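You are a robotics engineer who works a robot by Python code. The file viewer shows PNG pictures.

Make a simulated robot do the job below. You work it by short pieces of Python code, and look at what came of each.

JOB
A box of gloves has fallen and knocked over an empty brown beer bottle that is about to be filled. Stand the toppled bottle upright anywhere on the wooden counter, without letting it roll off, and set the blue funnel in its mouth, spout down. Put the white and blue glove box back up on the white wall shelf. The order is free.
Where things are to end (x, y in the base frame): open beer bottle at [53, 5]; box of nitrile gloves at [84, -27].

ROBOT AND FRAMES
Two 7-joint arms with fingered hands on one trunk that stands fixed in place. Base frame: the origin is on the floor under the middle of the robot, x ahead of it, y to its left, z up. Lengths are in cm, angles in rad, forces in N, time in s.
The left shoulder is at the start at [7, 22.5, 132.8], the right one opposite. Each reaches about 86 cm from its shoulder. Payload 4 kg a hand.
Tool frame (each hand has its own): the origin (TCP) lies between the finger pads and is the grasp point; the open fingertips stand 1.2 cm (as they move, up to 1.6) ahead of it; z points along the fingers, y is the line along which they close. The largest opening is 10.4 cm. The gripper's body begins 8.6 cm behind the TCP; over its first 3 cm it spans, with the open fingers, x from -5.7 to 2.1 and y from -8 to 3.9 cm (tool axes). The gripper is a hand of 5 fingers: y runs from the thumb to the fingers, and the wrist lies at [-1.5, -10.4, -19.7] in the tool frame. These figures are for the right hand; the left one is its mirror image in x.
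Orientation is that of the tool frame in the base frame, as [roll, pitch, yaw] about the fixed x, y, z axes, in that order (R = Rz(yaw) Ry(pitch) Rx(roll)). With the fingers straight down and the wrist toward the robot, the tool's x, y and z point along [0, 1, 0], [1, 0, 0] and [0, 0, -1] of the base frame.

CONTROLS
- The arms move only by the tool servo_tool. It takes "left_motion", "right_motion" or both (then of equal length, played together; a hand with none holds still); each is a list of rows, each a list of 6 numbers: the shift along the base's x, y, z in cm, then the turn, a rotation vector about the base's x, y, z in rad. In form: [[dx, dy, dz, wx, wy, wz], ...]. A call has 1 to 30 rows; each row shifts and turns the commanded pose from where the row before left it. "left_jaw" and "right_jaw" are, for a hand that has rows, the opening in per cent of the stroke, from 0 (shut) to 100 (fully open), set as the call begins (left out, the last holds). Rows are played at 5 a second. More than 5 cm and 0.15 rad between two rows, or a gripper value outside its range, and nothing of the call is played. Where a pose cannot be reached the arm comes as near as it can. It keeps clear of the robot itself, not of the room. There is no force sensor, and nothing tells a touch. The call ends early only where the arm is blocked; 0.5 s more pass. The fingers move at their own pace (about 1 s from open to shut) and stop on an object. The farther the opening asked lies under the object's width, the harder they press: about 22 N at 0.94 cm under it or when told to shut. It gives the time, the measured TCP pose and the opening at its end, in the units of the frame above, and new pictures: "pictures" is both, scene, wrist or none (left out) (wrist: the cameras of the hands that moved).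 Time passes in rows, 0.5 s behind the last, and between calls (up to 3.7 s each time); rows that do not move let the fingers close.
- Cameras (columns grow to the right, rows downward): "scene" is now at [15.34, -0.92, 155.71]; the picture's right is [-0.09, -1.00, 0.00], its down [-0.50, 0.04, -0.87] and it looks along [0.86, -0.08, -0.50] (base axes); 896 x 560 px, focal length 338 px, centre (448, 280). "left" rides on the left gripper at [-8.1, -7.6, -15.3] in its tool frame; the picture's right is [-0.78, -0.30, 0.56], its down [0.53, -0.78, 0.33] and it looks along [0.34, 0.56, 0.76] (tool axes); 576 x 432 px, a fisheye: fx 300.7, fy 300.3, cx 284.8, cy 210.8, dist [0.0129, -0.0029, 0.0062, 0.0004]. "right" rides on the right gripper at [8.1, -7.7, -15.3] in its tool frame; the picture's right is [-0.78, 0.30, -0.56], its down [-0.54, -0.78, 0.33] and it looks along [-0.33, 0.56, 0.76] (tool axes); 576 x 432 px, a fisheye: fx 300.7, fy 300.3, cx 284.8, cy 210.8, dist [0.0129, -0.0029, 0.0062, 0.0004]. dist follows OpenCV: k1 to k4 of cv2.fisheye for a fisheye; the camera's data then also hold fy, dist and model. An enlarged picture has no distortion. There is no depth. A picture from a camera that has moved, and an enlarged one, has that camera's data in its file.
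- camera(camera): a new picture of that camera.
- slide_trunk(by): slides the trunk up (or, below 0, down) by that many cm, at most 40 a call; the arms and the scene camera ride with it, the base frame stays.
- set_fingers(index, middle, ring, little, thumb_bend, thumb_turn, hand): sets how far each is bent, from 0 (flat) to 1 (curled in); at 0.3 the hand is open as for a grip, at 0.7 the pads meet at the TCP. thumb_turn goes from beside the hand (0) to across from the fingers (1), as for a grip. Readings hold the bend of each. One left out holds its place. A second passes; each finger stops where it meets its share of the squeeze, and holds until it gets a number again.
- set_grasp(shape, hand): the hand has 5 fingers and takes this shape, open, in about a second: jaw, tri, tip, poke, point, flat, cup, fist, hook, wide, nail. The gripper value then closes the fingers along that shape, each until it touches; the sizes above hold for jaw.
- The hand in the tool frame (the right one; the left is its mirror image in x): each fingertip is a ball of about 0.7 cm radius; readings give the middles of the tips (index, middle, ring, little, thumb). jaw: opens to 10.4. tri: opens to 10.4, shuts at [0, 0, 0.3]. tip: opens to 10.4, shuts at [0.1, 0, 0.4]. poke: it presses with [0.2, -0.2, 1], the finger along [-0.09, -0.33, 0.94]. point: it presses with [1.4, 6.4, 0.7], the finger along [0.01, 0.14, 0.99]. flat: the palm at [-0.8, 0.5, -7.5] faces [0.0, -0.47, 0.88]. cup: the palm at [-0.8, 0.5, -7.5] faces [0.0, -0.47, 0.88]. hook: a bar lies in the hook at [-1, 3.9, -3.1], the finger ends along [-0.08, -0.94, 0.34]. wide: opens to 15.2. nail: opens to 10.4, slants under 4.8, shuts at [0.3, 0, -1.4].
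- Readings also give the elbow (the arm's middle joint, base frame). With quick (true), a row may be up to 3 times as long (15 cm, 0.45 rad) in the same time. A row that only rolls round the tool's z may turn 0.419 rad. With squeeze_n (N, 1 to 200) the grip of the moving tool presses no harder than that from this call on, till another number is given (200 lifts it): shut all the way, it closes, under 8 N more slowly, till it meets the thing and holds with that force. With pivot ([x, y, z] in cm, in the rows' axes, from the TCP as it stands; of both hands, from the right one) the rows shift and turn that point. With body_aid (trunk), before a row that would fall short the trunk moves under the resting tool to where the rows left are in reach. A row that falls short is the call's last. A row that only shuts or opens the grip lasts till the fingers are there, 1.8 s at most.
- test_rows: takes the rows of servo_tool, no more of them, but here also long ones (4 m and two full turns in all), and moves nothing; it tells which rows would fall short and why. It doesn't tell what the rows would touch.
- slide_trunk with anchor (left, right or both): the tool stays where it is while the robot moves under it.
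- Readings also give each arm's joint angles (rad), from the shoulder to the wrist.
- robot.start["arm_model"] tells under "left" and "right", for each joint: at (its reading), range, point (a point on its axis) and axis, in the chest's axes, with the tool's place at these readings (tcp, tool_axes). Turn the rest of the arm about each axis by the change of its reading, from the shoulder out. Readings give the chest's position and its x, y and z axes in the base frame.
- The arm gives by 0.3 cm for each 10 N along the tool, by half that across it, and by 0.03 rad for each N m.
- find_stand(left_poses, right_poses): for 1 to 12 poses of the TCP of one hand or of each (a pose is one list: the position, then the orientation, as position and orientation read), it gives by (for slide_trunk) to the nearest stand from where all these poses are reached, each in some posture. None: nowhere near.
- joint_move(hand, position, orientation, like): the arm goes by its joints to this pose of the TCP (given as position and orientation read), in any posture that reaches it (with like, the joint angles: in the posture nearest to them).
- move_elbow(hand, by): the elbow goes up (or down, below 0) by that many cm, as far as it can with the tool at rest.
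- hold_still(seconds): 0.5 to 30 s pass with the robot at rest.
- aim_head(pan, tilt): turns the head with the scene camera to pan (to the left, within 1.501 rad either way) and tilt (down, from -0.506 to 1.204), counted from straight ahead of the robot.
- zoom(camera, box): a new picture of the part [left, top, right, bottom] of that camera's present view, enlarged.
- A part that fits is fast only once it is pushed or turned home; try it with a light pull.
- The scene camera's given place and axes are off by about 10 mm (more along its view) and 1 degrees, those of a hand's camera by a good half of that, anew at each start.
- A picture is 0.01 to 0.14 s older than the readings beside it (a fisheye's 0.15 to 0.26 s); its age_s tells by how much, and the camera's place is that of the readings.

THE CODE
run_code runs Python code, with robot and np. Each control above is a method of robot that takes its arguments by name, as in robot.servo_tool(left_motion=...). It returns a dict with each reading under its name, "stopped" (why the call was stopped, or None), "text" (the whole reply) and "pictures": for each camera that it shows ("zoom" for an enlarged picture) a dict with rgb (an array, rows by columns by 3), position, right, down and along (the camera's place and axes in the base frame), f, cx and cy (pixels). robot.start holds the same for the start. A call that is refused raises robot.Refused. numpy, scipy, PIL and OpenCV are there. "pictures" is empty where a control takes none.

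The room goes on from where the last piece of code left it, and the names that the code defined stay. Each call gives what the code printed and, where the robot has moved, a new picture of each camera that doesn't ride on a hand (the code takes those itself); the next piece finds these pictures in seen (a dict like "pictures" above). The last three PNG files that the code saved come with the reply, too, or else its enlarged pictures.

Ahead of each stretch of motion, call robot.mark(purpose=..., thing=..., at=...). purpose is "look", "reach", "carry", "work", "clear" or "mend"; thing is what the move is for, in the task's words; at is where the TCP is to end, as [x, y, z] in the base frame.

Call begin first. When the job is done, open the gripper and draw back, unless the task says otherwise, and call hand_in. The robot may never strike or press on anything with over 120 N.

Request:
begin()

```text
The code runs in /workdir/runs/start0.
time_s: 0.0
left_position: [42.78, 10.97, 162.21]
left_orientation: [-3.141, 0.002, 1.571]
left_finger_gap: 10.37
left_shape: jaw
left_bend: [0.3, 0.3, 0.3, 0.3, 0.3, 0.97]
left_fingertips: [[-0.64, 5.79, 0.32], [1.09, 5.9, 0.37], [2.81, 5.99, 0.03], [4.37, 5.64, -1.96], [0.02, -5.87, 0.16]]
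left_joint angles: [2.539, 0.356, -1.332, 1.138, 1.717, -2.011, 0.853]
left_elbow: [24.33, 32.03, 159.15]
right_position: [37.61, -23.04, 164.51]
right_orientation: [3.141, -0.001, 1.569]
right_finger_gap: 10.36
right_shape: jaw
right_bend: [0.3, 0.3, 0.3, 0.3, 0.3, 0.97]
right_fingertips: [[0.57, 5.83, 0.3], [-1.12, 5.92, 0.47], [-2.86, 5.88, -0.03], [-4.4, 5.73, -1.87], [0.11, -5.91, 0.2]]
right_joint angles: [-0.188, 2.56, 1.223, 1.189, 2.103, -1.871, 0.583]
right_elbow: [12.78, -39.39, 160.97]
trunk travel left (down, up): [-82.3, 11.7]
chest position: [0.03, -0.07, 132.79]
chest axes: [[1.0, 0.0, -0.0002], [0.0, 1.0, 0.0], [0.0002, 0.0, 1.0]]
head pan, tilt: [-0.087, 0.524]
at 0 s; pictures: scene
```

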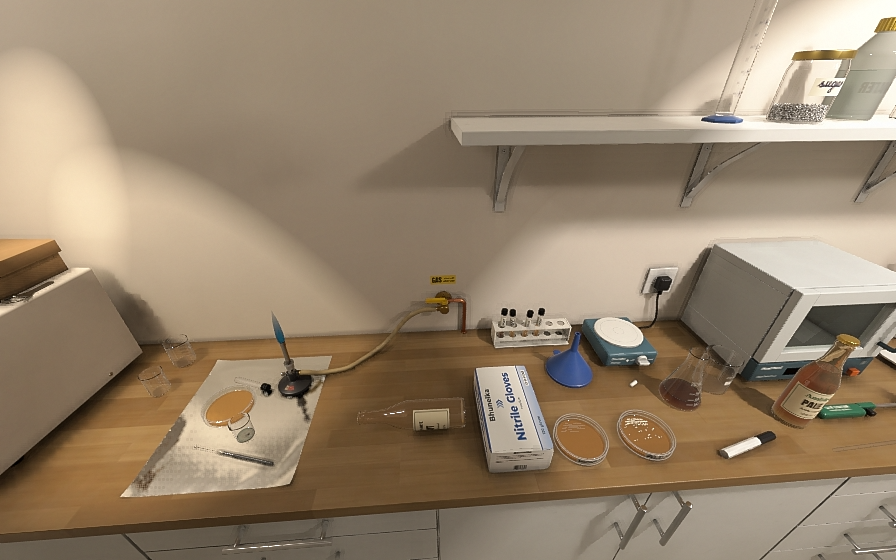

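```python
import numpy as np, json
from PIL import Image
s=robot.start
print(s.keys())
for k,v in s.items():
    if k not in('pictures','text'): print(k,v)
p=s['pictures']['scene']
print({k:v for k,v in p.items() if k!='rgb'})
z=robot.zoom(camera='scene',box=[340,350,490,460]); Image.fromarray(z['pictures']['zoom']['rgb']).save('z1.png'); print({k:v for k,v in z['pictures']['zoom'].items() if k!='rgb'}, z['pictures']['zoom']['rgb'].shape)
z1=z['pictures']['zoom']
z=robot.zoom(camera='scene',box=[450,310,690,490]); Image.fromarray(z['pictures']['zoom']['rgb']).save('z2.png'); z2=z['pictures']['zoom']
z=robot.zoom(camera='scene',box=[430,40,800,240]); Image.fromarray(z['pictures']['zoom']['rgb']).save('z3.png'); z3=z['pictures']['zoom']
```

```text
dict_keys(['stopped', 'text', 'time_s', 'left_position', 'left_orientation', 'left_finger_gap', 'left_shape', 'left_bend', 'left_fingertips', 'left_joint angles', 'left_elbow', 'right_position', 'right_orientation', 'right_finger_gap', 'right_shape', 'right_bend', 'right_fingertips', 'right_joint angles', 'right_elbow', 'trunk travel left (down, up)', 'chest position', 'chest axes', 'head pan, tilt', 'pictures', 'arm_model'])
stopped None
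time_s 0.0
left_position [42.78, 10.97, 162.21]
left_orientation [-3.141, 0.002, 1.571]
left_finger_gap 10.37
left_shape jaw
left_bend [0.3, 0.3, 0.3, 0.3, 0.3, 0.97]
left_fingertips [[-0.64, 5.79, 0.32], [1.09, 5.9, 0.37], [2.81, 5.99, 0.03], [4.37, 5.64, -1.96], [0.02, -5.87, 0.16]]
left_joint angles [2.539, 0.356, -1.332, 1.138, 1.717, -2.011, 0.853]
left_elbow [24.33, 32.03, 159.15]
right_position [37.61, -23.04, 164.51]
right_orientation [3.141, -0.001, 1.569]
right_finger_gap 10.36
right_shape jaw
right_bend [0.3, 0.3, 0.3, 0.3, 0.3, 0.97]
right_fingertips [[0.57, 5.83, 0.3], [-1.12, 5.92, 0.47], [-2.86, 5.88, -0.03], [-4.4, 5.73, -1.87], [0.11, -5.91, 0.2]]
right_joint angles [-0.188, 2.56, 1.223, 1.189, 2.103, -1.871, 0.583]
right_elbow [12.78, -39.39, 160.97]
trunk travel left (down, up) [-82.3, 11.7]
chest position [0.03, -0.07, 132.79]
chest axes [[1.0, 0.0, -0.0002], [0.0, 1.0, 0.0], [0.0002, 0.0, 1.0]]
head pan, tilt [-0.087, 0.524]
arm_model {'left': {'at': [2.53928, 0.35552, -1.33238, 1.13865, 1.71688, -2.0101, 0.85382], 'range': [[-1.15192, 2.96706], [-0.40143, 2.56563], [-2.56563, 2.56563], [0.03491, 2.51327], [-2.86234, 2.86234], [-2.00713, 2.00713], [-3.00197, 3.00197]], 'point': [[6.98, 15.51, 0.01], [6.98, 22.51, 0.01], [12.24, 25.95, 7.66], [24.5, 32.17, 26.33], [27.64, 26.81, 34.31], [32.27, 12.44, 49.03], [35.58, 12.44, 44.64]], 'axis': [[0.0, -1.0, 0.0], [-0.8241, 0.0, 0.5664], [-0.531, -0.3481, -0.7726], [0.8474, -0.2215, -0.4826], [-0.2195, 0.6814, -0.6982], [-0.6017, -0.6579, -0.4529], [-0.6017, 0.0005, 0.7987]], 'slides': [False, False, False, False, False, False, False], 'tcp': [42.71, 10.93, 29.31], 'tool_axes': [[-0.0006, 1.0, -0.0011], [1.0, 0.0006, -0.0001], [-0.0001, -0.0011, -1.0]]}, 'right': {'at': [-0.18884, 2.55987, 1.22278, 1.18822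, 2.10399, -1.87099, 0.58242], 'range': [[-1.15192, 2.96706], [-0.40143, 2.56563], [-2.56563, 2.56563], [0.03491, 2.51327], [-2.86234, 2.86234], [-2.00713, 2.00713], [-3.00197, 3.00197]], 'point': [[6.98, -15.49, 0.01], [6.98, -22.49, 0.01], [8.53, -27.93, 8.13], [13.02, -39.05, 27.98], [17.54, -35.46, 36.29], [27.22, -24.42, 51.42], [30.53, -24.42, 47.03]], 'axis': [[0.0, -1.0, 0.0], [-0.9822, 0.0, 0.1876], [0.1568, -0.5494, 0.8207], [-0.8882, 0.2849, 0.3604], [0.4591, 0.5236, 0.7176], [0.4379, -0.8363, 0.33], [0.6026, 0.0006, -0.798]], 'slides': [False, False, False, False, False, False, False], 'tcp': [37.68, -22.91, 31.71], 'tool_axes': [[0.0013, 1.0, 0.0017], [1.0, -0.0013, 0.001], [0.001, 0.0017, -1.0]]}}
{'position': array([ 15.34,  -0.92, 155.71]), 'right': array([-0.0879, -0.9961,  0.    ]), 'down': array([-0.4985,  0.044 , -0.8658]), 'along': array([ 0.8624, -0.0761, -0.5004]), 'f': 338.0, 'cx': 448.0, 'cy': 280.0, 'age_s': 0.117}
{'position': array([ 15.34,  -0.92, 155.71]), 'right': array([-0.0879, -0.9961,  0.    ]), 'down': array([-0.4985,  0.044 , -0.8658]), 'along': array([ 0.8624, -0.0761, -0.5004]), 'f': 1720.5, 'cx': 616.0, 'cy': -356.4, 'age_s': 0.117} (560, 896, 3)
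at 0 s; pictures: z1.png, z2.png, z3.png
```

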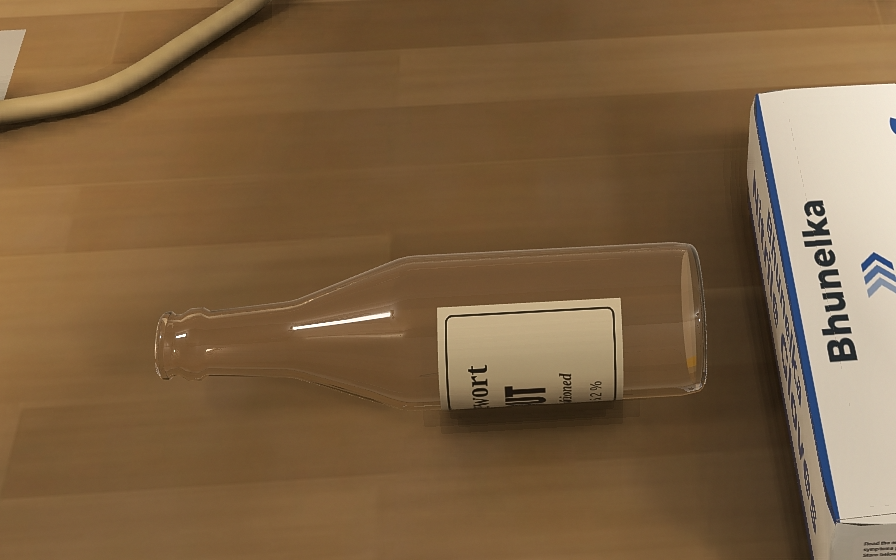

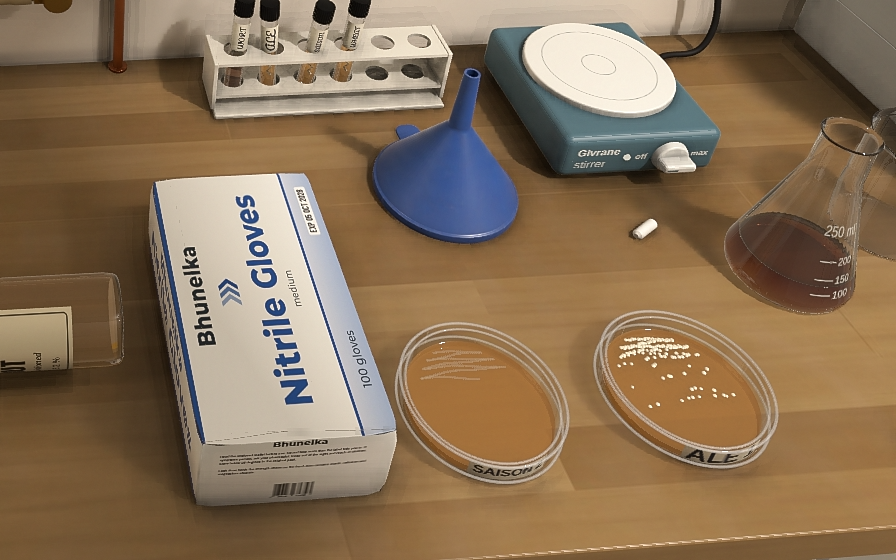

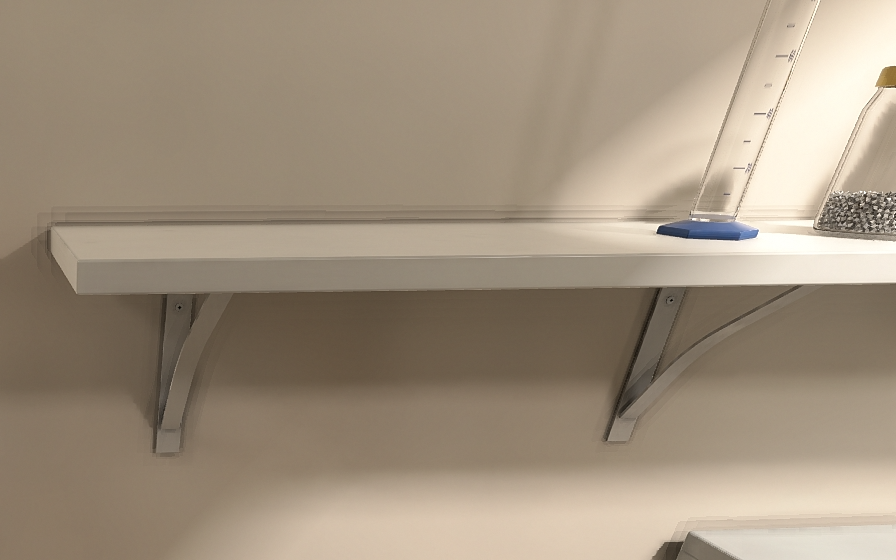

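```python
L0=robot.camera(camera='left')['pictures']['left']; R0=robot.camera(camera='right')['pictures']['right']
S0=s['pictures']['scene']
for P in (L0,R0): print({k:v for k,v in P.items() if k!='rgb'})
Image.fromarray(L0['rgb']).resize((1152,864),Image.LANCZOS).save('l0.png'); Image.fromarray(R0['rgb']).resize((1152,864),Image.LANCZOS).save('r0.png')
```

```text
{'position': array([ 35.14,   2.89, 177.43]), 'right': array([-0.2961, -0.776 , -0.5568]), 'down': array([-0.7774,  0.5345, -0.3316]), 'along': array([ 0.5549,  0.3347, -0.7616]), 'f': 300.7, 'cx': 284.8, 'cy': 210.8, 'fy': 300.3, 'dist': array([ 0.0129, -0.0029,  0.0062,  0.0004]), 'model': 'fisheye', 'age_s': 0.208}
{'position': array([ 30.14, -14.97, 179.86]), 'right': array([ 0.2956, -0.7768,  0.5561]), 'down': array([-0.7767, -0.5343, -0.3335]), 'along': array([ 0.5563, -0.3334, -0.7613]), 'f': 300.7, 'cx': 284.8, 'cy': 210.8, 'fy': 300.3, 'dist': array([ 0.0129, -0.0029,  0.0062,  0.0004]), 'model': 'fisheye', 'age_s': 0.221}
at 0 s; pictures: l0.png, r0.png
```

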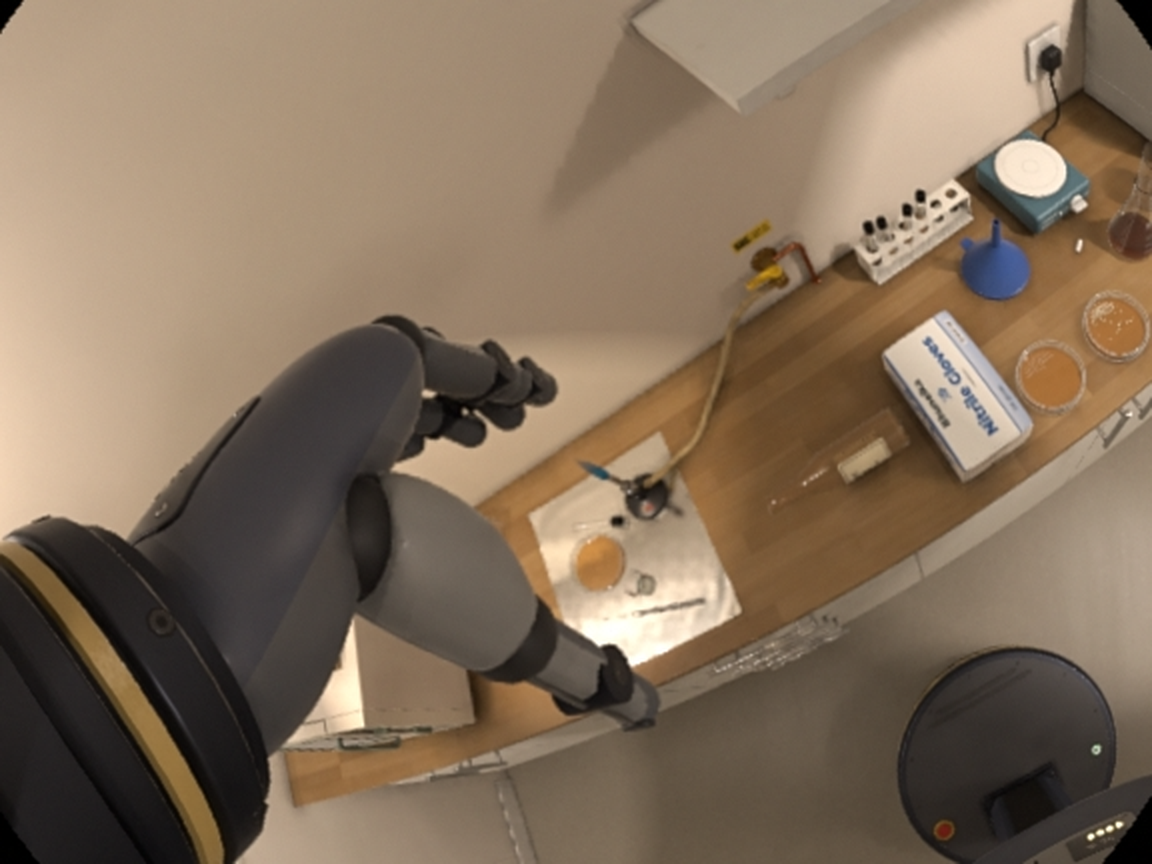

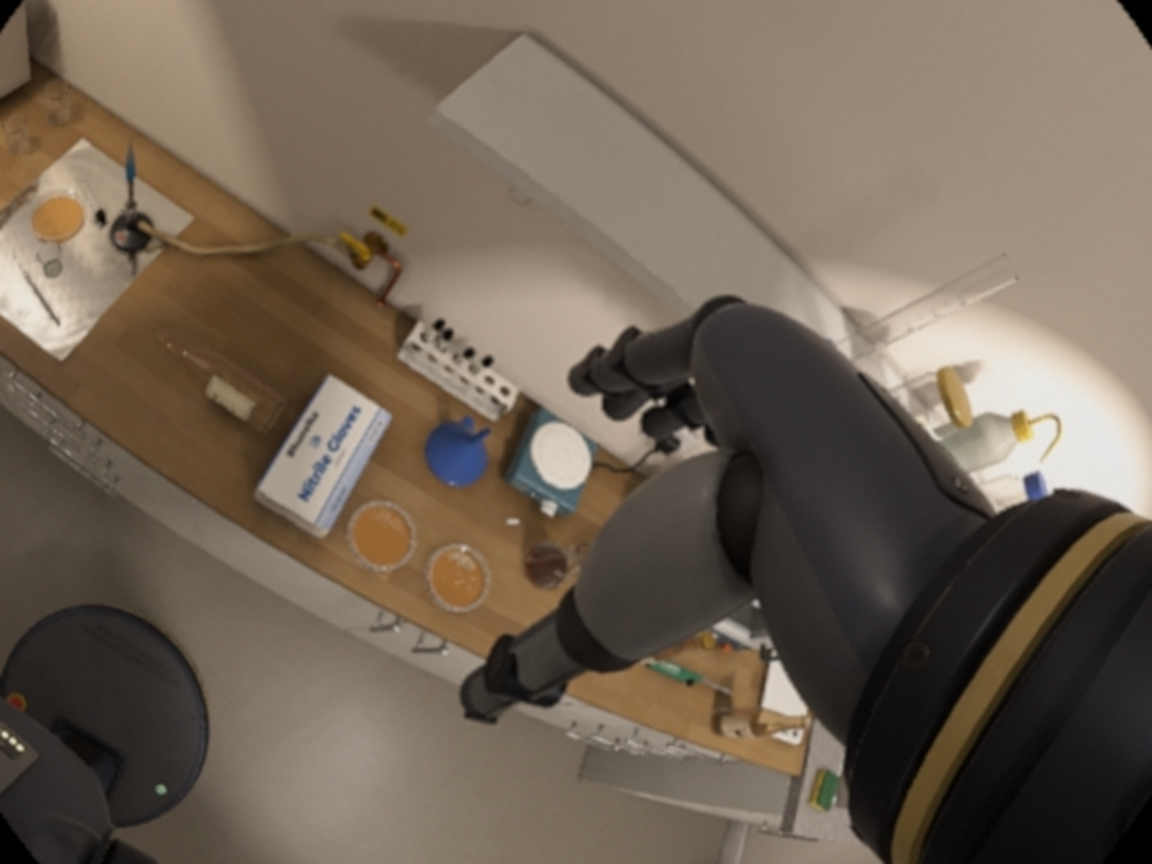

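```python
import cv2
from scipy.spatial.transform import Rotation as Rot
def ray(P,u,v):
    if P.get('model')=='fisheye':
        K=np.array([[P['f'],0,P['cx']],[0,P['fy'],P['cy']],[0,0,1.]])
        x=(u-P['cx'])/P['f']; y=(v-P['cy'])/P['fy']; td=np.hypot(x,y); k=P['dist']; t=td
        for _ in range(20): t=td/(1+k[0]*t**2+k[1]*t**4+k[2]*t**6+k[3]*t**8)
        d=np.array([np.sin(t)*x/max(td,1e-9),np.sin(t)*y/max(td,1e-9),np.cos(t)])
    else:
        d=np.array([(u-P['cx'])/P['f'],(v-P['cy'])/P.get('fy',P['f']),1.])
    d=d[0]*np.array(P['right'])+d[1]*np.array(P['down'])+d[2]*np.array(P['along'])
    return np.array(P['position'],float),d/np.linalg.norm(d)
def proj(P,X):
    X=np.array(X,float)-P['position']; c=np.array([X@P['right'],X@P['down'],X@P['along']])
    if P.get('model')=='fisheye':
        r=np.hypot(c[0],c[1]); t=np.arctan2(r,c[2]); k=P['dist']; td=t*(1+k[0]*t**2+k[1]*t**4+k[2]*t**6+k[3]*t**8)
        return np.array([P['cx']+P['f']*td*c[0]/r,P['cy']+P['fy']*td*c[1]/r])
    return np.array([P['cx']+P['f']*c[0]/c[2],P['cy']+P.get('fy',P['f'])*c[1]/c[2]])
def onz(P,u,v,z):
    o,d=ray(P,u,v); return o+d*(z-o[2])/d[2]
def tri(obs):
    A=np.zeros((3,3)); b=np.zeros(3); rs=[ray(*o) for o in obs]
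    for o,d in rs:
        M=np.eye(3)-np.outer(d,d); A+=M; b+=M@o
    X=np.linalg.solve(A,b)
    return X,[round(float(np.linalg.norm(np.cross(X-o,d))),2) for o,d in rs]
def zm(cam,box,name):
    z=robot.zoom(camera=cam,box=box)['pictures']['zoom']; Image.fromarray(z['rgb']).save(name); return z
np.set_printoptions(precision=2,suppress=True)
zl=zm('left',[370,80,570,260],'zl.png'); zr=zm('right',[70,140,290,310],'zr.png')
for P in (zl,zr): print({k:v for k,v in P.items() if k!='rgb'},P['rgb'].shape)
```

```text
{'position': array([ 35.14,   2.89, 177.43]), 'right': array([-0.3 , -0.78, -0.56]), 'down': array([-0.78,  0.53, -0.33]), 'along': array([ 0.55,  0.33, -0.76]), 'f': 478.4, 'cx': -140.2, 'cy': 395.4, 'age_s': 0.208} (576, 576, 3)
{'position': array([ 30.14, -14.97, 179.86]), 'right': array([ 0.3 , -0.78,  0.56]), 'down': array([-0.78, -0.53, -0.33]), 'along': array([ 0.56, -0.33, -0.76]), 'f': 628.3, 'cx': 564.6, 'cy': 248.4, 'age_s': 0.221} (576, 576, 3)
at 0 s; pictures: zl.png, zr.png
```

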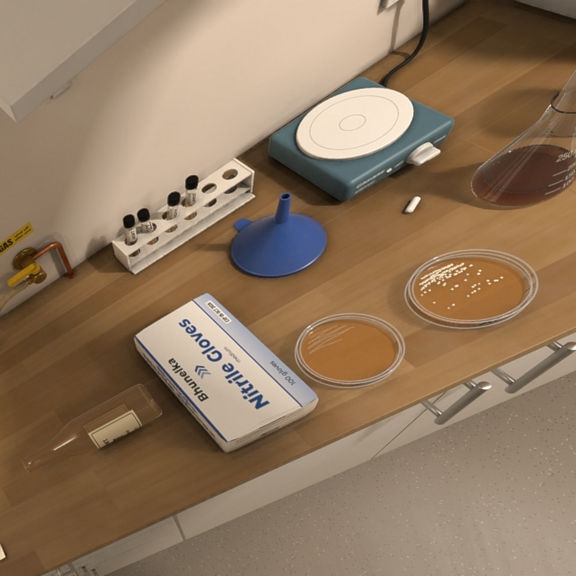

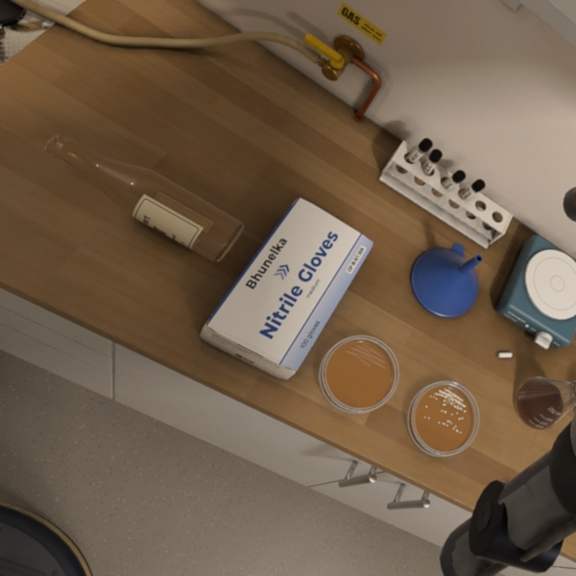

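```python
zl1=zm('left',[430,100,540,245],'a.png'); zr1=zm('right',[120,180,250,280],'b.png')
zs1=zm('scene',[465,325,605,480],'c.png')
for P in (zl1,zr1,zs1): print({k:v for k,v in P.items() if k!='rgb'},P['rgb'].shape)
```

```text
{'position': array([ 35.14,   2.89, 177.43]), 'right': array([-0.3 , -0.78, -0.56]), 'down': array([-0.78,  0.53, -0.33]), 'along': array([ 0.55,  0.33, -0.76]), 'f': 863.0, 'cx': -451.9, 'cy': 445.9, 'age_s': 0.208} (576, 576, 3)
{'position': array([ 30.14, -14.97, 179.86]), 'right': array([ 0.3 , -0.78,  0.56]), 'down': array([-0.78, -0.53, -0.33]), 'along': array([ 0.56, -0.33, -0.76]), 'f': 1144.0, 'cx': 708.7, 'cy': 204.0, 'age_s': 0.221} (576, 576, 3)
{'position': array([ 15.34,  -0.92, 155.71]), 'right': array([-0.09, -1.  ,  0.  ]), 'down': array([-0.5 ,  0.04, -0.87]), 'along': array([ 0.86, -0.08, -0.5 ]), 'f': 1221.0, 'cx': 133.7, 'cy': -162.6, 'age_s': 0.117} (560, 896, 3)
at 0 s; pictures: a.png, b.png, c.png
```

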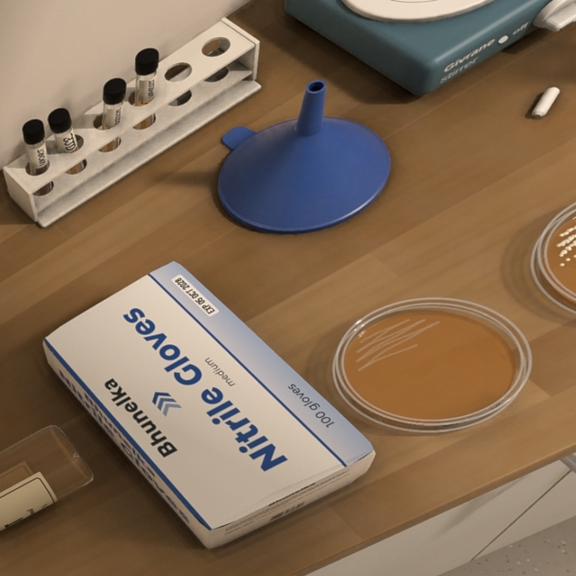

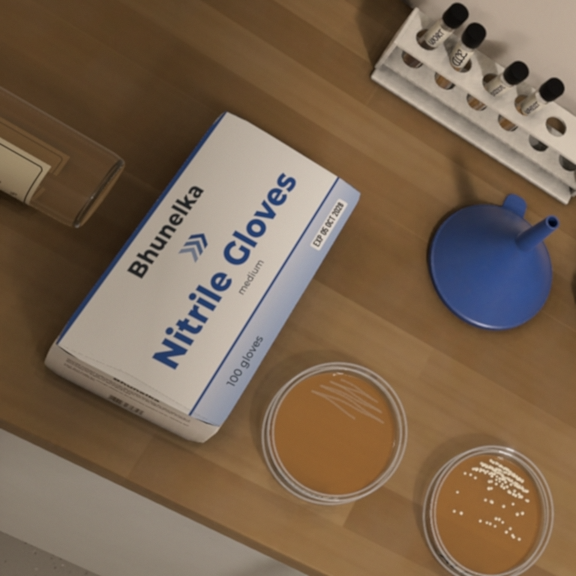

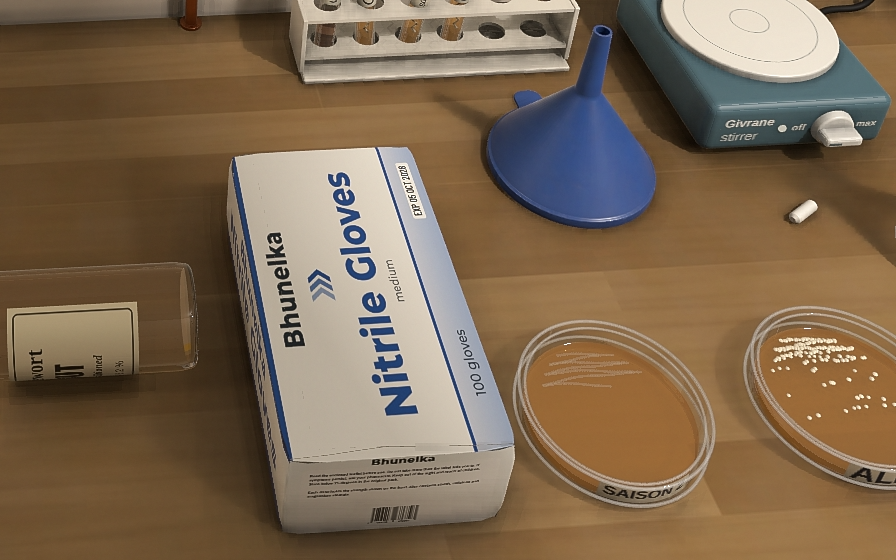

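```python
pts={
'box_far_left':[(zl1,44,339),(zr1,225,112),(zs1,234,157)],
'box_far_line':[(zl1,149,275),(zr1,338,177),(zs1,377,148)],
'box_far_right':[(zl1,175,261),(zr1,360,194),(zs1,409,148)],
'box_near_left':[(zl1,210,530),(zr1,56,344),(zs1,289,461)],
'box_near_line':[(zl1,346,466),(zr1,189,415),(zs1,473,452)],
'box_near_right':[(zl1,374,450),(zr1,221,426),(zs1,515,446)],
'funnel_tip':[(zl1,316,86),(zr1,552,221),(zs1,602,31)],
'stirbar':[(zl1,545,102),(zr,505,354),(zs1,803,211)],
'tab':[(zl1,236,135),(zr1,515,203),(zs1,526,98)],
'rack_fl':[(zl1,41,226),(zr1,372,77),(zs1,304,82)],
'rack_fr':[(zl1,261,87),(zr1,569,203),(zs1,570,69)],
'barcode':[(zl1,286,513),(zr1,126,405),(zs1,395,514)],
}
for k,o in pts.items():
    print(k,*tri(o), '| LR',*tri(o[:2]),'| LS',*tri([o[0],o[2]]),'| RS',*tri(o[1:]))
zl2=zm('left',[290,0,460,130],'a.png'); zr2=zm('right',[190,0,380,170],'b.png'); zs2=zm('scene',[425,100,565,220],'c.png')
```

```text
box_far_left [ 71.36 -11.51  99.2 ] [1.05, 0.32, 0.78] | LR [ 74.31 -11.55  92.92] [0.09, 0.09] | LS [ 71.08 -11.28  99.72] [0.9, 0.9] | RS [ 70.53 -11.96 100.42] [0.12, 0.12]
box_far_line [ 71.6  -20.74  99.02] [1.05, 0.21, 0.85] | LR [ 74.32 -21.33  93.36] [0.17, 0.17] | LS [ 71.22 -20.46  99.56] [0.94, 0.94] | RS [ 70.9  -21.06 100.12] [0.23, 0.23]
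box_far_right [ 71.41 -22.78  99.03] [1.04, 0.21, 0.84] | LR [ 74.13 -23.52  93.35] [0.1, 0.1] | LS [ 71.14 -22.53  99.46] [0.93, 0.93] | RS [ 70.59 -23.04 100.23] [0.22, 0.22]
box_near_left [ 51.61 -11.44  98.04] [0.77, 0.29, 0.52] | LR [ 52.63 -11.51  93.3 ] [0.13, 0.13] | LS [ 51.38 -11.18  98.72] [0.63, 0.63] | RS [ 51.29 -11.77  98.93] [0.01, 0.01]
box_near_line [ 51.45 -20.8   97.87] [0.72, 0.21, 0.53] | LR [ 52.38 -21.28  93.72] [0.09, 0.09] | LS [ 51.27 -20.53  98.41] [0.61, 0.61] | RS [ 51.12 -20.99  98.73] [0.08, 0.08]
box_near_right [ 51.69 -22.94  97.74] [0.86, 0.22, 0.65] | LR [ 52.77 -23.57  93.06] [0.2, 0.2] | LS [ 51.36 -22.57  98.48] [0.74, 0.74] | RS [ 51.41 -23.2   98.56] [0.16, 0.16]
funnel_tip [ 75.09 -35.84 104.76] [1.05, 0.07, 0.98] | LR [ 77.88 -37.23  99.94] [0.09, 0.09] | LS [ 74.93 -35.69 104.94] [1.01, 1.01] | RS [ 74.14 -35.87 105.93] [0.38, 0.38]
stirbar [ 69.92 -49.95  92.58] [1.05, 0.12, 1.01] | LR [ 72.41 -52.2   87.05] [0.14, 0.14] | LS [ 69.63 -49.65  92.94] [1.03, 1.03] | RS [ 69.16 -49.84  93.82] [0.43, 0.43]
tab [ 81.63 -35.24  93.1 ] [1.07, 0.17, 0.91] | LR [ 85.12 -36.82  86.97] [0.08, 0.08] | LS [ 81.37 -34.98  93.48] [0.98, 0.98] | RS [ 80.58 -35.29  94.47] [0.27, 0.27]
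rack_fl [ 84.57 -19.08  93.2 ] [1.23, 0.37, 0.93] | LR [ 89.32 -19.81  85.18] [0.05, 0.05] | LS [ 84.22 -18.77  93.77] [1.07, 1.07] | RS [ 83.28 -19.45  94.79] [0.15, 0.15]
rack_fr [ 84.65 -39.71  92.96] [1.26, 0.22, 1.06] | LR [ 88.96 -41.9   85.82] [0.23, 0.23] | LS [ 84.01 -39.19  93.67] [1.15, 1.15] | RS [ 83.68 -39.83  94.28] [0.36, 0.36]
barcode [ 51.32 -17.17  93.2 ] [0.89, 0.28, 0.63] | LR [ 52.45 -17.56  87.71] [0.18, 0.18] | LS [ 51.   -16.81  94.08] [0.74, 0.74] | RS [ 51.01 -17.49  94.18] [0.08, 0.08]
at 0 s; pictures: a.png, b.png, c.png
```

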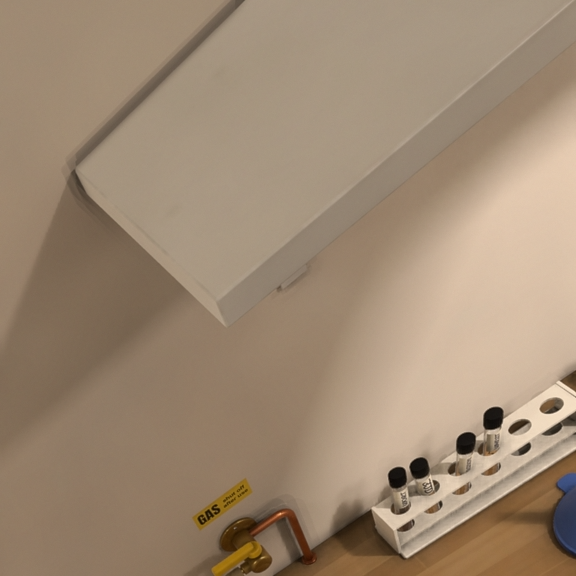

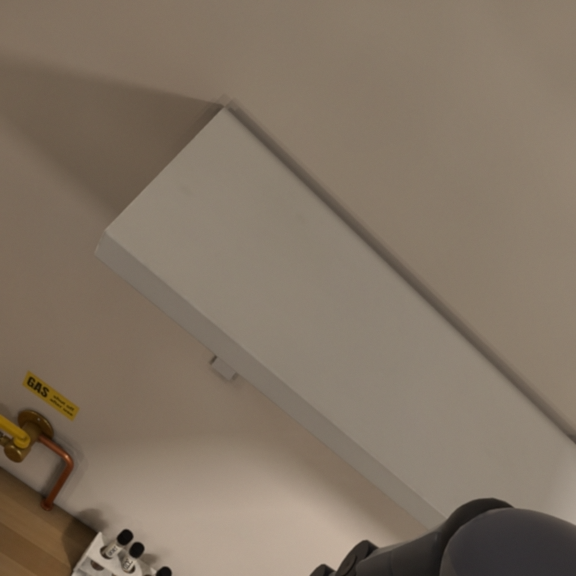

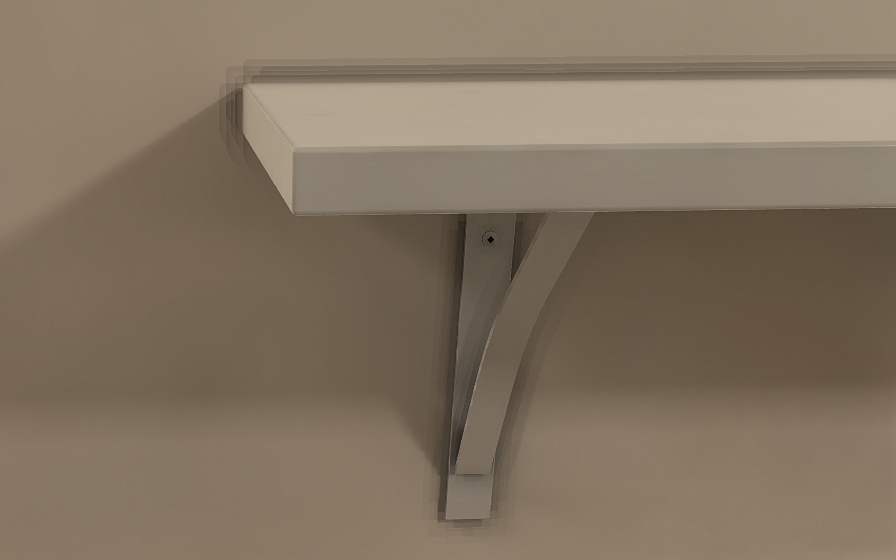

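```python
zl3=zm('left',[250,195,400,345],'a.png'); zr3=zm('right',[0,50,130,195],'b.png'); zs3=zm('scene',[110,305,345,505],'c.png')
```

```text
at 0 s; pictures: a.png, b.png, c.png
```

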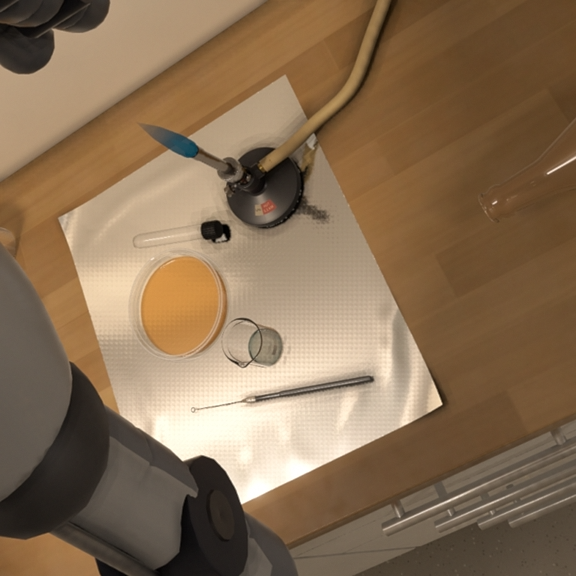

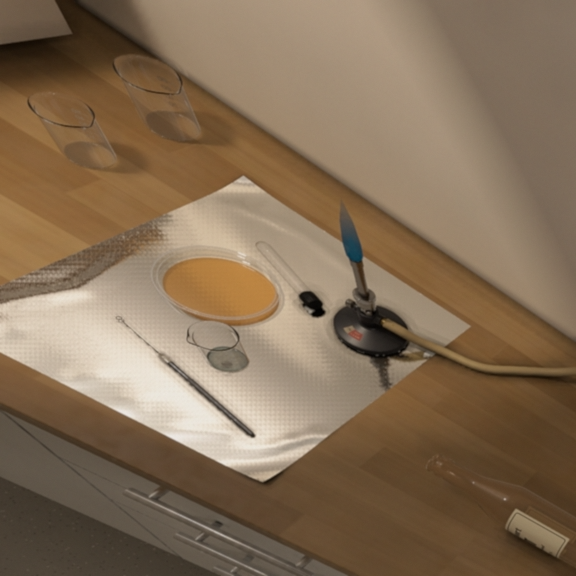

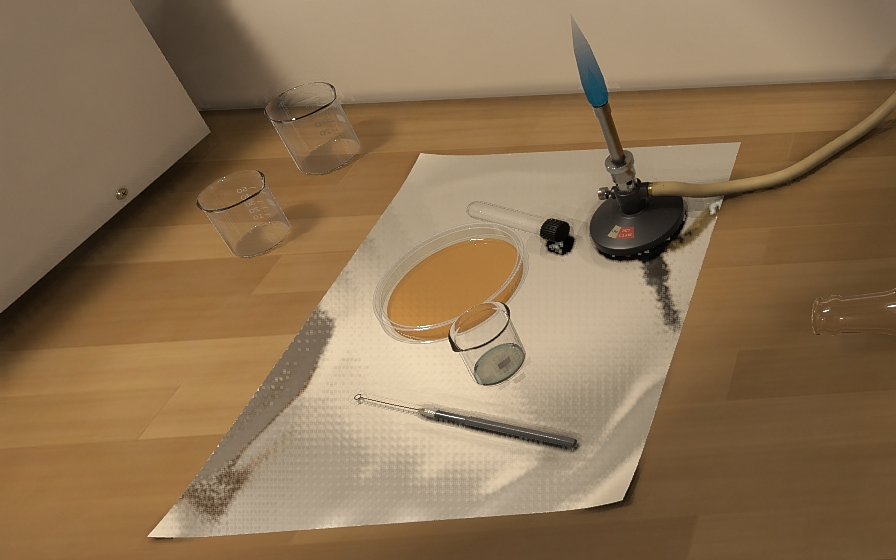

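```python
zl4=zm('left',[378,195,462,265],'a.png'); zr4=zm('right',[72,155,150,225],'b.png'); zs4=zm('scene',[535,325,605,395],'c.png')
```

```text
at 0 s; pictures: a.png, b.png, c.png
```

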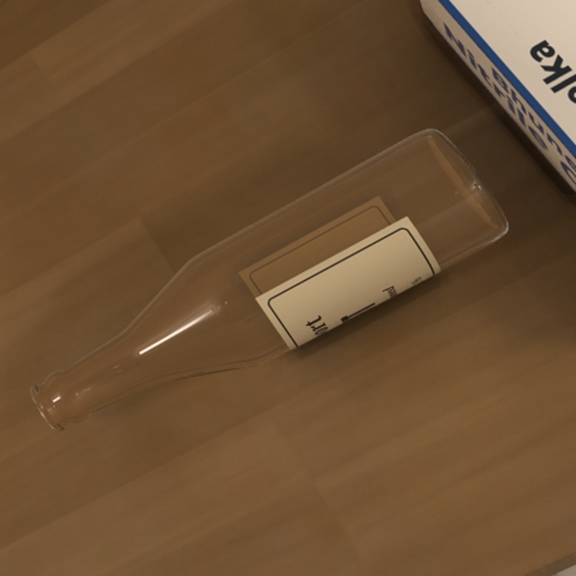

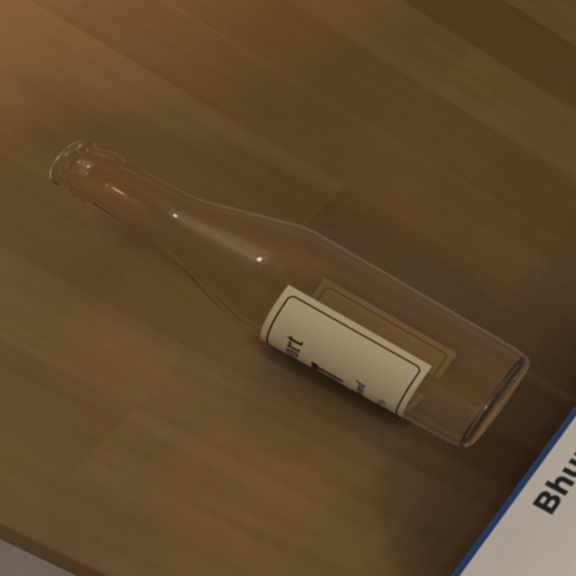

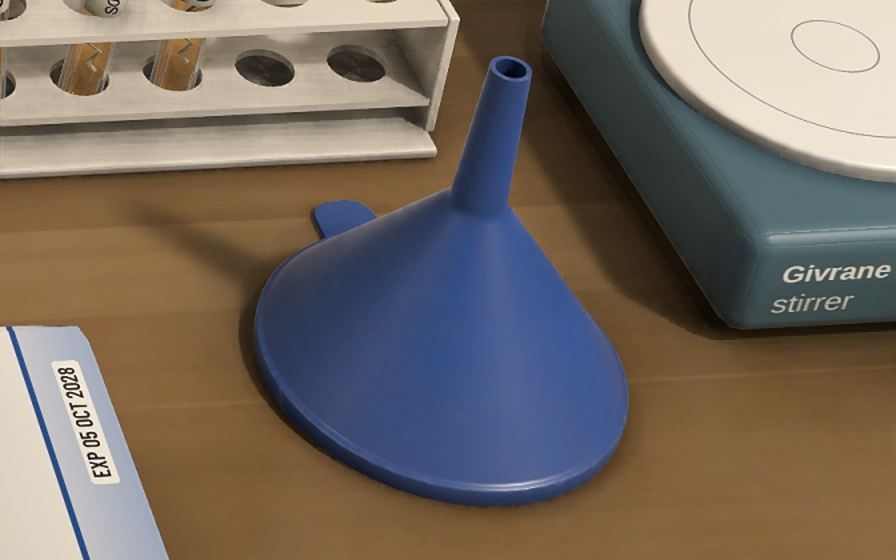

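```python
from scipy.optimize import least_squares
for P in (S0,z1,z2,z3,zs1,zs2,zs3,zs4): P['cam']='scene'
for P in (L0,zl,zl1,zl2,zl3,zl4): P['cam']='left'
for P in (R0,zr,zr1,zr2,zr3,zr4): P['cam']='right'
def zm(cam,box,name=None):
    z=robot.zoom(camera=cam,box=box)['pictures']['zoom']; z['cam']=cam
    if name: Image.fromarray(z['rgb']).save(name)
    return z
pts.update({
'mat_fr':[(zl3,286,75),(zr3,470,326),(zs3,741,142)],
'mat_fl':[(zl3,58,217),(zr3,244,176),(zs3,420,153)],
'mat_nr':[(zl3,442,404),(zr3,264,481),(zs3,623,500)],
'loop':[(zl3,193,409),(zr3,119,319),(zs3,358,398)],
'shelf_ft':[(zl2,218,301),(zr2,105,231),(zs2,295,149)],
'shelf_fb':[(zl2,226,326),(zr2,95,252),(zs2,294,214)],
'shelf_bt':[(zl2,75,172),(zr2,225,106),(zs2,245,85)],
'lab_top':[(zl4,256,297),(zr4,289,285),(z1,437,307)],
'lab_bot':[(zl4,408,217),(zr4,432,366),(z1,621,297)],
'mouth':[(zl4,47,408),(zr4,67,160),(z1,163,346)],
})
counter_pts={'mat_fr':0.05,'mat_fl':0.05,'rack_fl':0.0,'rack_fr':0.0,'tab':0.2,'stirbar':0.4,'loop':0.2}
CAMS=['scene','left','right']
OFF={c:np.zeros(6) for c in CAMS}
def cor(P,off=None):
    o=(off or OFF)[P['cam']]
    Rm=np.array([P['right'],P['down'],P['along']]).T
    R2=Rm@Rot.from_rotvec(o[3:]).as_matrix()
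    Q=dict(P); Q['position']=np.array(P['position'])+Rm@o[:3]; Q['right'],Q['down'],Q['along']=R2.T
    return Q
SIG={'scene':np.array([.7,.7,1.2,.012,.012,.012]),'left':np.array([.4,.4,.6,.007,.007,.007]),'right':np.array([.4,.4,.6,.007,.007,.007])}
extra=[]
def BA(verbose=True):
    names=list(pts)
    X0=np.array([tri([(cor(P),u,v) for P,u,v in pts[k]])[0] for k in names])
    x0=np.concatenate([np.concatenate([OFF[c] for c in CAMS]),[90.],X0.ravel()])
    def unpack(x): return {c:x[6*i:6*i+6] for i,c in enumerate(CAMS)},x[18],dict(zip(names,x[19:].reshape(-1,3)))
    def f(x):
        off,zc,X=unpack(x); r=[]
        for c in CAMS: r+=list(off[c]/SIG[c])
        cache={}
        for k in names:
            for P,u,v in pts[k]:
                if id(P) not in cache: cache[id(P)]=cor(P,off)
                r+=list((proj(cache[id(P)],X[k])-[u,v])/(1.5+P['f']*0.0006))
            if k in counter_pts: r.append((X[k][2]-zc-counter_pts[k])/0.2)
        for e in extra: r+=list(e(off,zc,X))
        return np.array(r)
    sol=least_squares(f,x0,loss='soft_l1',f_scale=2.0)
    off,zc,X=unpack(sol.x); C=np.linalg.inv(sol.jac.T@sol.jac); sd=np.sqrt(np.diag(C))
    OFF.update(off)
    if verbose:
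        print('cost',sol.cost,'zc',zc,'+-',sd[18])
        for c in CAMS: print(c,off[c][:3],np.degrees(off[c][3:]))
        for i,k in enumerate(names): print(k,X[k],'sd',sd[19+3*i:22+3*i],[round(float(np.linalg.norm(proj(cor(P),X[k])-[u,v])),1) for P,u,v in pts[k]])
    return zc,X
zc,X=BA()
```

```text
cost 8.636314755461477 zc 90.6765504209035 +- 2.1492481130870504
scene [-0.47  0.16  0.88] [-0.84 -0.63 -0.61]
left [ 0.12 -0.08 -0.25] [0.2  0.02 0.09]
right [-0.01 -0.01 -0.15] [ 0.09 -0.21  0.19]
box_far_left [ 72.28 -11.26  97.23] sd [1.16 0.49 1.94] [0.9, 0.6, 0.8]
box_far_line [ 72.46 -20.65  97.21] sd [1.17 0.6  1.95] [0.4, 0.7, 0.8]
box_far_right [ 72.24 -22.71  97.28] sd [1.16 0.63 1.94] [0.5, 0.5, 0.5]
box_near_left [ 51.77 -11.16  97.09] sd [0.73 0.45 1.85] [0.2, 0.7, 0.8]
box_near_line [ 51.57 -20.55  97.13] sd [0.73 0.56 1.85] [1.5, 0.7, 2.0]
box_near_right [ 51.85 -22.73  96.93] sd [0.73 0.59 1.86] [1.2, 0.9, 0.3]
funnel_tip [ 75.99 -35.97 103.19] sd [1.24 0.87 1.81] [1.0, 0.7, 0.6]
stirbar [ 70.6 -50.2  91.1] sd [1.18 1.25 2.15] [0.2, 0.6, 0.5]
tab [ 82.89 -35.49  90.9 ] sd [1.44 0.92 2.16] [1.4, 1.0, 1.1]
rack_fl [ 86.07 -19.01  90.66] sd [1.51 0.62 2.16] [1.4, 1.3, 0.6]
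rack_fr [ 86.03 -40.05  90.69] sd [1.52 1.02 2.16] [1.0, 0.7, 0.6]
barcode [ 51.49 -16.95  92.24] sd [0.74 0.52 1.99] [1.5, 0.5, 1.0]
mat_fr [85.92 25.51 90.73] sd [1.52 0.94 2.16] [0.2, 0.3, 0.4]
mat_fl [86.42 55.37 90.74] sd [1.56 1.63 2.16] [0.3, 0.5, 0.7]
mat_nr [52.2  25.73 91.05] sd [0.79 0.88 2.07] [1.0, 0.9, 0.1]
loop [61.1  47.25 90.82] sd [0.98 1.42 2.15] [1.3, 0.7, 0.9]
shelf_ft [ 72.65  -6.93 147.94] sd [1.05 0.36 0.77] [0.3, 0.8, 1.0]
shelf_fb [ 73.07  -6.94 145.86] sd [1.06 0.37 0.81] [0.5, 1.1, 0.8]
shelf_bt [ 94.35  -6.95 147.85] sd [1.7  0.43 0.87] [2.0, 1.3, 1.5]
lab_top [62.3   3.1  96.53] sd [0.92 0.49 1.89] [0.8, 0.5, 0.8]
lab_bot [62.19 -4.3  96.62] sd [0.92 0.45 1.89] [0.6, 0.3, 0.2]
mouth [63.31 14.51 93.88] sd [0.96 0.66 1.98] [2.1, 1.3, 0.7]
at 0 s; pictures: none, as the robot has not moved
```

```python
def R_of(o): return Rot.from_euler('xyz',o).as_matrix()
def eul(R): return Rot.from_matrix(R).as_euler('xyz').tolist()
def Rax(ax,deg): 
    a=np.array(ax,float); return Rot.from_rotvec(a/np.linalg.norm(a)*np.radians(deg)).as_matrix()
def frame(x=None,y=None,z=None):
    if x is None: y=np.array(y,float); z=np.array(z,float); x=np.cross(y,z)
    elif y is None: x=np.array(x,float); z=np.array(z,float); y=np.cross(z,x)
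    else: x=np.array(x,float); y=np.array(y,float); z=np.cross(x,y)
    return np.array([v/np.linalg.norm(v) for v in (x,y,z)]).T
ST=dict(robot.start)
def upd(r):
    ST.update({k:v for k,v in r.items() if k not in('pictures',)})
    for c,P in r.get('pictures',{}).items(): P['cam']=c
    return r
def cur(h='right'): return np.array(ST[h+'_position']),R_of(ST[h+'_orientation'])
def show(h='right'):
    print('t',ST['time_s'],'stopped',ST['stopped'],'pos',ST[h+'_position'],'ori',ST[h+'_orientation'],'gap',ST[h+'_finger_gap'],'\n bend',ST[h+'_bend'],'tips',ST[h+'_fingertips'],'\n q',ST[h+'_joint angles'],'elbow',ST[h+'_elbow'],'chest',ST['chest position'])
from scipy.interpolate import PchipInterpolator
from scipy.spatial.transform import RotationSpline, Slerp
def path(way,start=None,v=4.2,w=0.125,ramp=2.5,smooth=True):
    """rows through waypoints (p,R), eased at both ends"""
    W=[start or cur()]+list(way)
    Ps=np.array([p for p,_ in W],float); Rs=Rot.from_matrix(np.array([R for _,R in W]))
    d=[max(np.linalg.norm(Ps[i+1]-Ps[i])/v,(Rs[i+1]*Rs[i].inv()).magnitude()/w,1e-3) for i in range(len(W)-1)]
    t=np.concatenate([[0],np.cumsum(d)]); u=np.linspace(0,t[-1],600)
    if len(W)>2 and smooth: PP=PchipInterpolator(t,Ps)(u)
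    else: PP=np.array([np.interp(u,t,Ps[:,i]) for i in range(3)]).T
    RR=Slerp(t,Rs)(np.clip(u,0,t[-1]))
    ds=np.maximum(np.linalg.norm(np.diff(PP,axis=0),axis=1)/v,(RR[1:]*RR[:-1].inv()).magnitude()/w)+1e-9
    S=np.concatenate([[0],np.cumsum(ds)]); n=max(1,int(np.ceil(S[-1]+ramp-1)))
    sp=np.minimum(1,np.minimum((np.arange(n)+1)/(ramp+.5),(n-np.arange(n))/(ramp+.5)))
    while sp.sum()<S[-1]:
        n+=1; sp=np.minimum(1,np.minimum((np.arange(n)+1)/(ramp+.5),(n-np.arange(n))/(ramp+.5)))
    sk=np.concatenate([[0],np.cumsum(sp)])/sp.sum()*S[-1]
    uk=np.clip(np.interp(sk,S,u),0,t[-1])
    Pk=np.array([np.interp(uk,u,PP[:,i]) for i in range(3)]).T; Rk=Slerp(t,Rs)(uk)
    rows=np.hstack([np.diff(Pk,axis=0),(Rk[1:]*Rk[:-1].inv()).as_rotvec()])
    path.poses=[(Pk[i],Rk[i].as_matrix()) for i in range(len(Pk))]
    return rows.round(5).tolist()
def go(rows,**kw):
    r=None
    for i in range(0,len(rows),30):
        k=dict(kw)
        if i+30<len(rows): k.pop('pictures',None)
        r=upd(robot.servo_tool(right_motion=rows[i:i+30],**k))
        if r['stopped']: print('STOPPED',r['stopped']); break
    show(); return r
# bottle axis from the silhouettes
def fit_bottle(sil,zc):
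    def f(x):
        p=np.array([x[0],0,x[3]]); a=np.array([x[1],1,0]); a/=np.linalg.norm(a); r=[]
        for P,u,v in sil:
            o,d=ray(cor(P),u,v); n=np.cross(d,a); n/=np.linalg.norm(n); r.append((abs((o-p)@n)-x[2])/0.05)
        r.append((x[3]-x[2]-zc)/0.3)
        return r
    so=least_squares(f,[63,0,3,zc+3]); return so.x,so.fun
sil=[(z1,420,254),(z1,670,242),(z1,445,409),(z1,680,395),(zl4,200,254),(zl4,415,133),(zl4,292,349),(zl4,490,243),(zr4,320,233),(zr4,515,348),(zr4,265,341),(zr4,450,440)]
bx,res=fit_bottle(sil,zc); print(bx,res)
for P,u,v in [(z1,706,320),(zl4,481,180),(zr4,503,405),(z1,155,346),(zl4,40,410),(zr4,62,157),(z1,405,332)]: print(onz(cor(P),u,v,bx[3]))
print('counter front',[onz(cor(S0),u,v,zc) for u,v in [(100,535),(440,508),(800,480)]])
print('wall',[onz(cor(S0),u,v,zc) for u,v in [(200,342),(420,333)]])
print('cyl',onz(cor(z3),707,235,148))
Rg=frame(x=[bx[1],1,0],z=[0,0,-1])
rows=path([(np.array([61.5,1.5,109]),Rg)])
print(len(rows)); print(robot.test_rows(right_motion=rows)['text'])
```

```text
[63.39  0.    2.99 93.65] [ 1.16 -0.3   0.42  0.66 -0.63 -0.21  0.59 -0.45  1.02 -1.03  0.47 -1.69
 -0.06]
[63.12 -7.98 93.65]
[63.04 -7.97 93.65]
[63.39 -7.88 93.65]
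[63.47 14.9  93.65]
[63.52 14.81 93.65]
[63.43 14.88 93.65]
[63.42  4.62 93.65]
counter front [array([46.23, 54.19, 90.68]), array([46.3 , -1.56, 90.68]), array([ 46.29, -69.13,  90.68])]
wall [array([94.17, 63.98, 90.68]), array([93.83,  1.82, 90.68])]
cyl [ 84.98 -59.61 148.  ]
18
right hand would fall short: row 11, 12, 13, 14, 15, 16, 17, 18 (row 11: joint 1, 2 at its end (1 is at the shoulder); short by 1.1 cm and 0.0 rad; another posture of the arm reaches the last pose; with body_aid the robot looks for a place from which the rows are in reach)
right fingertips at the last pose, as now bent (base frame): [[67.4, 2.2, 108.7], [67.5, 0.5, 108.6], [67.5, -1.2, 109.0], [67.3, -2.7, 110.9], [55.7, 1.6, 108.8]]
at 0 s; pictures: scene
```

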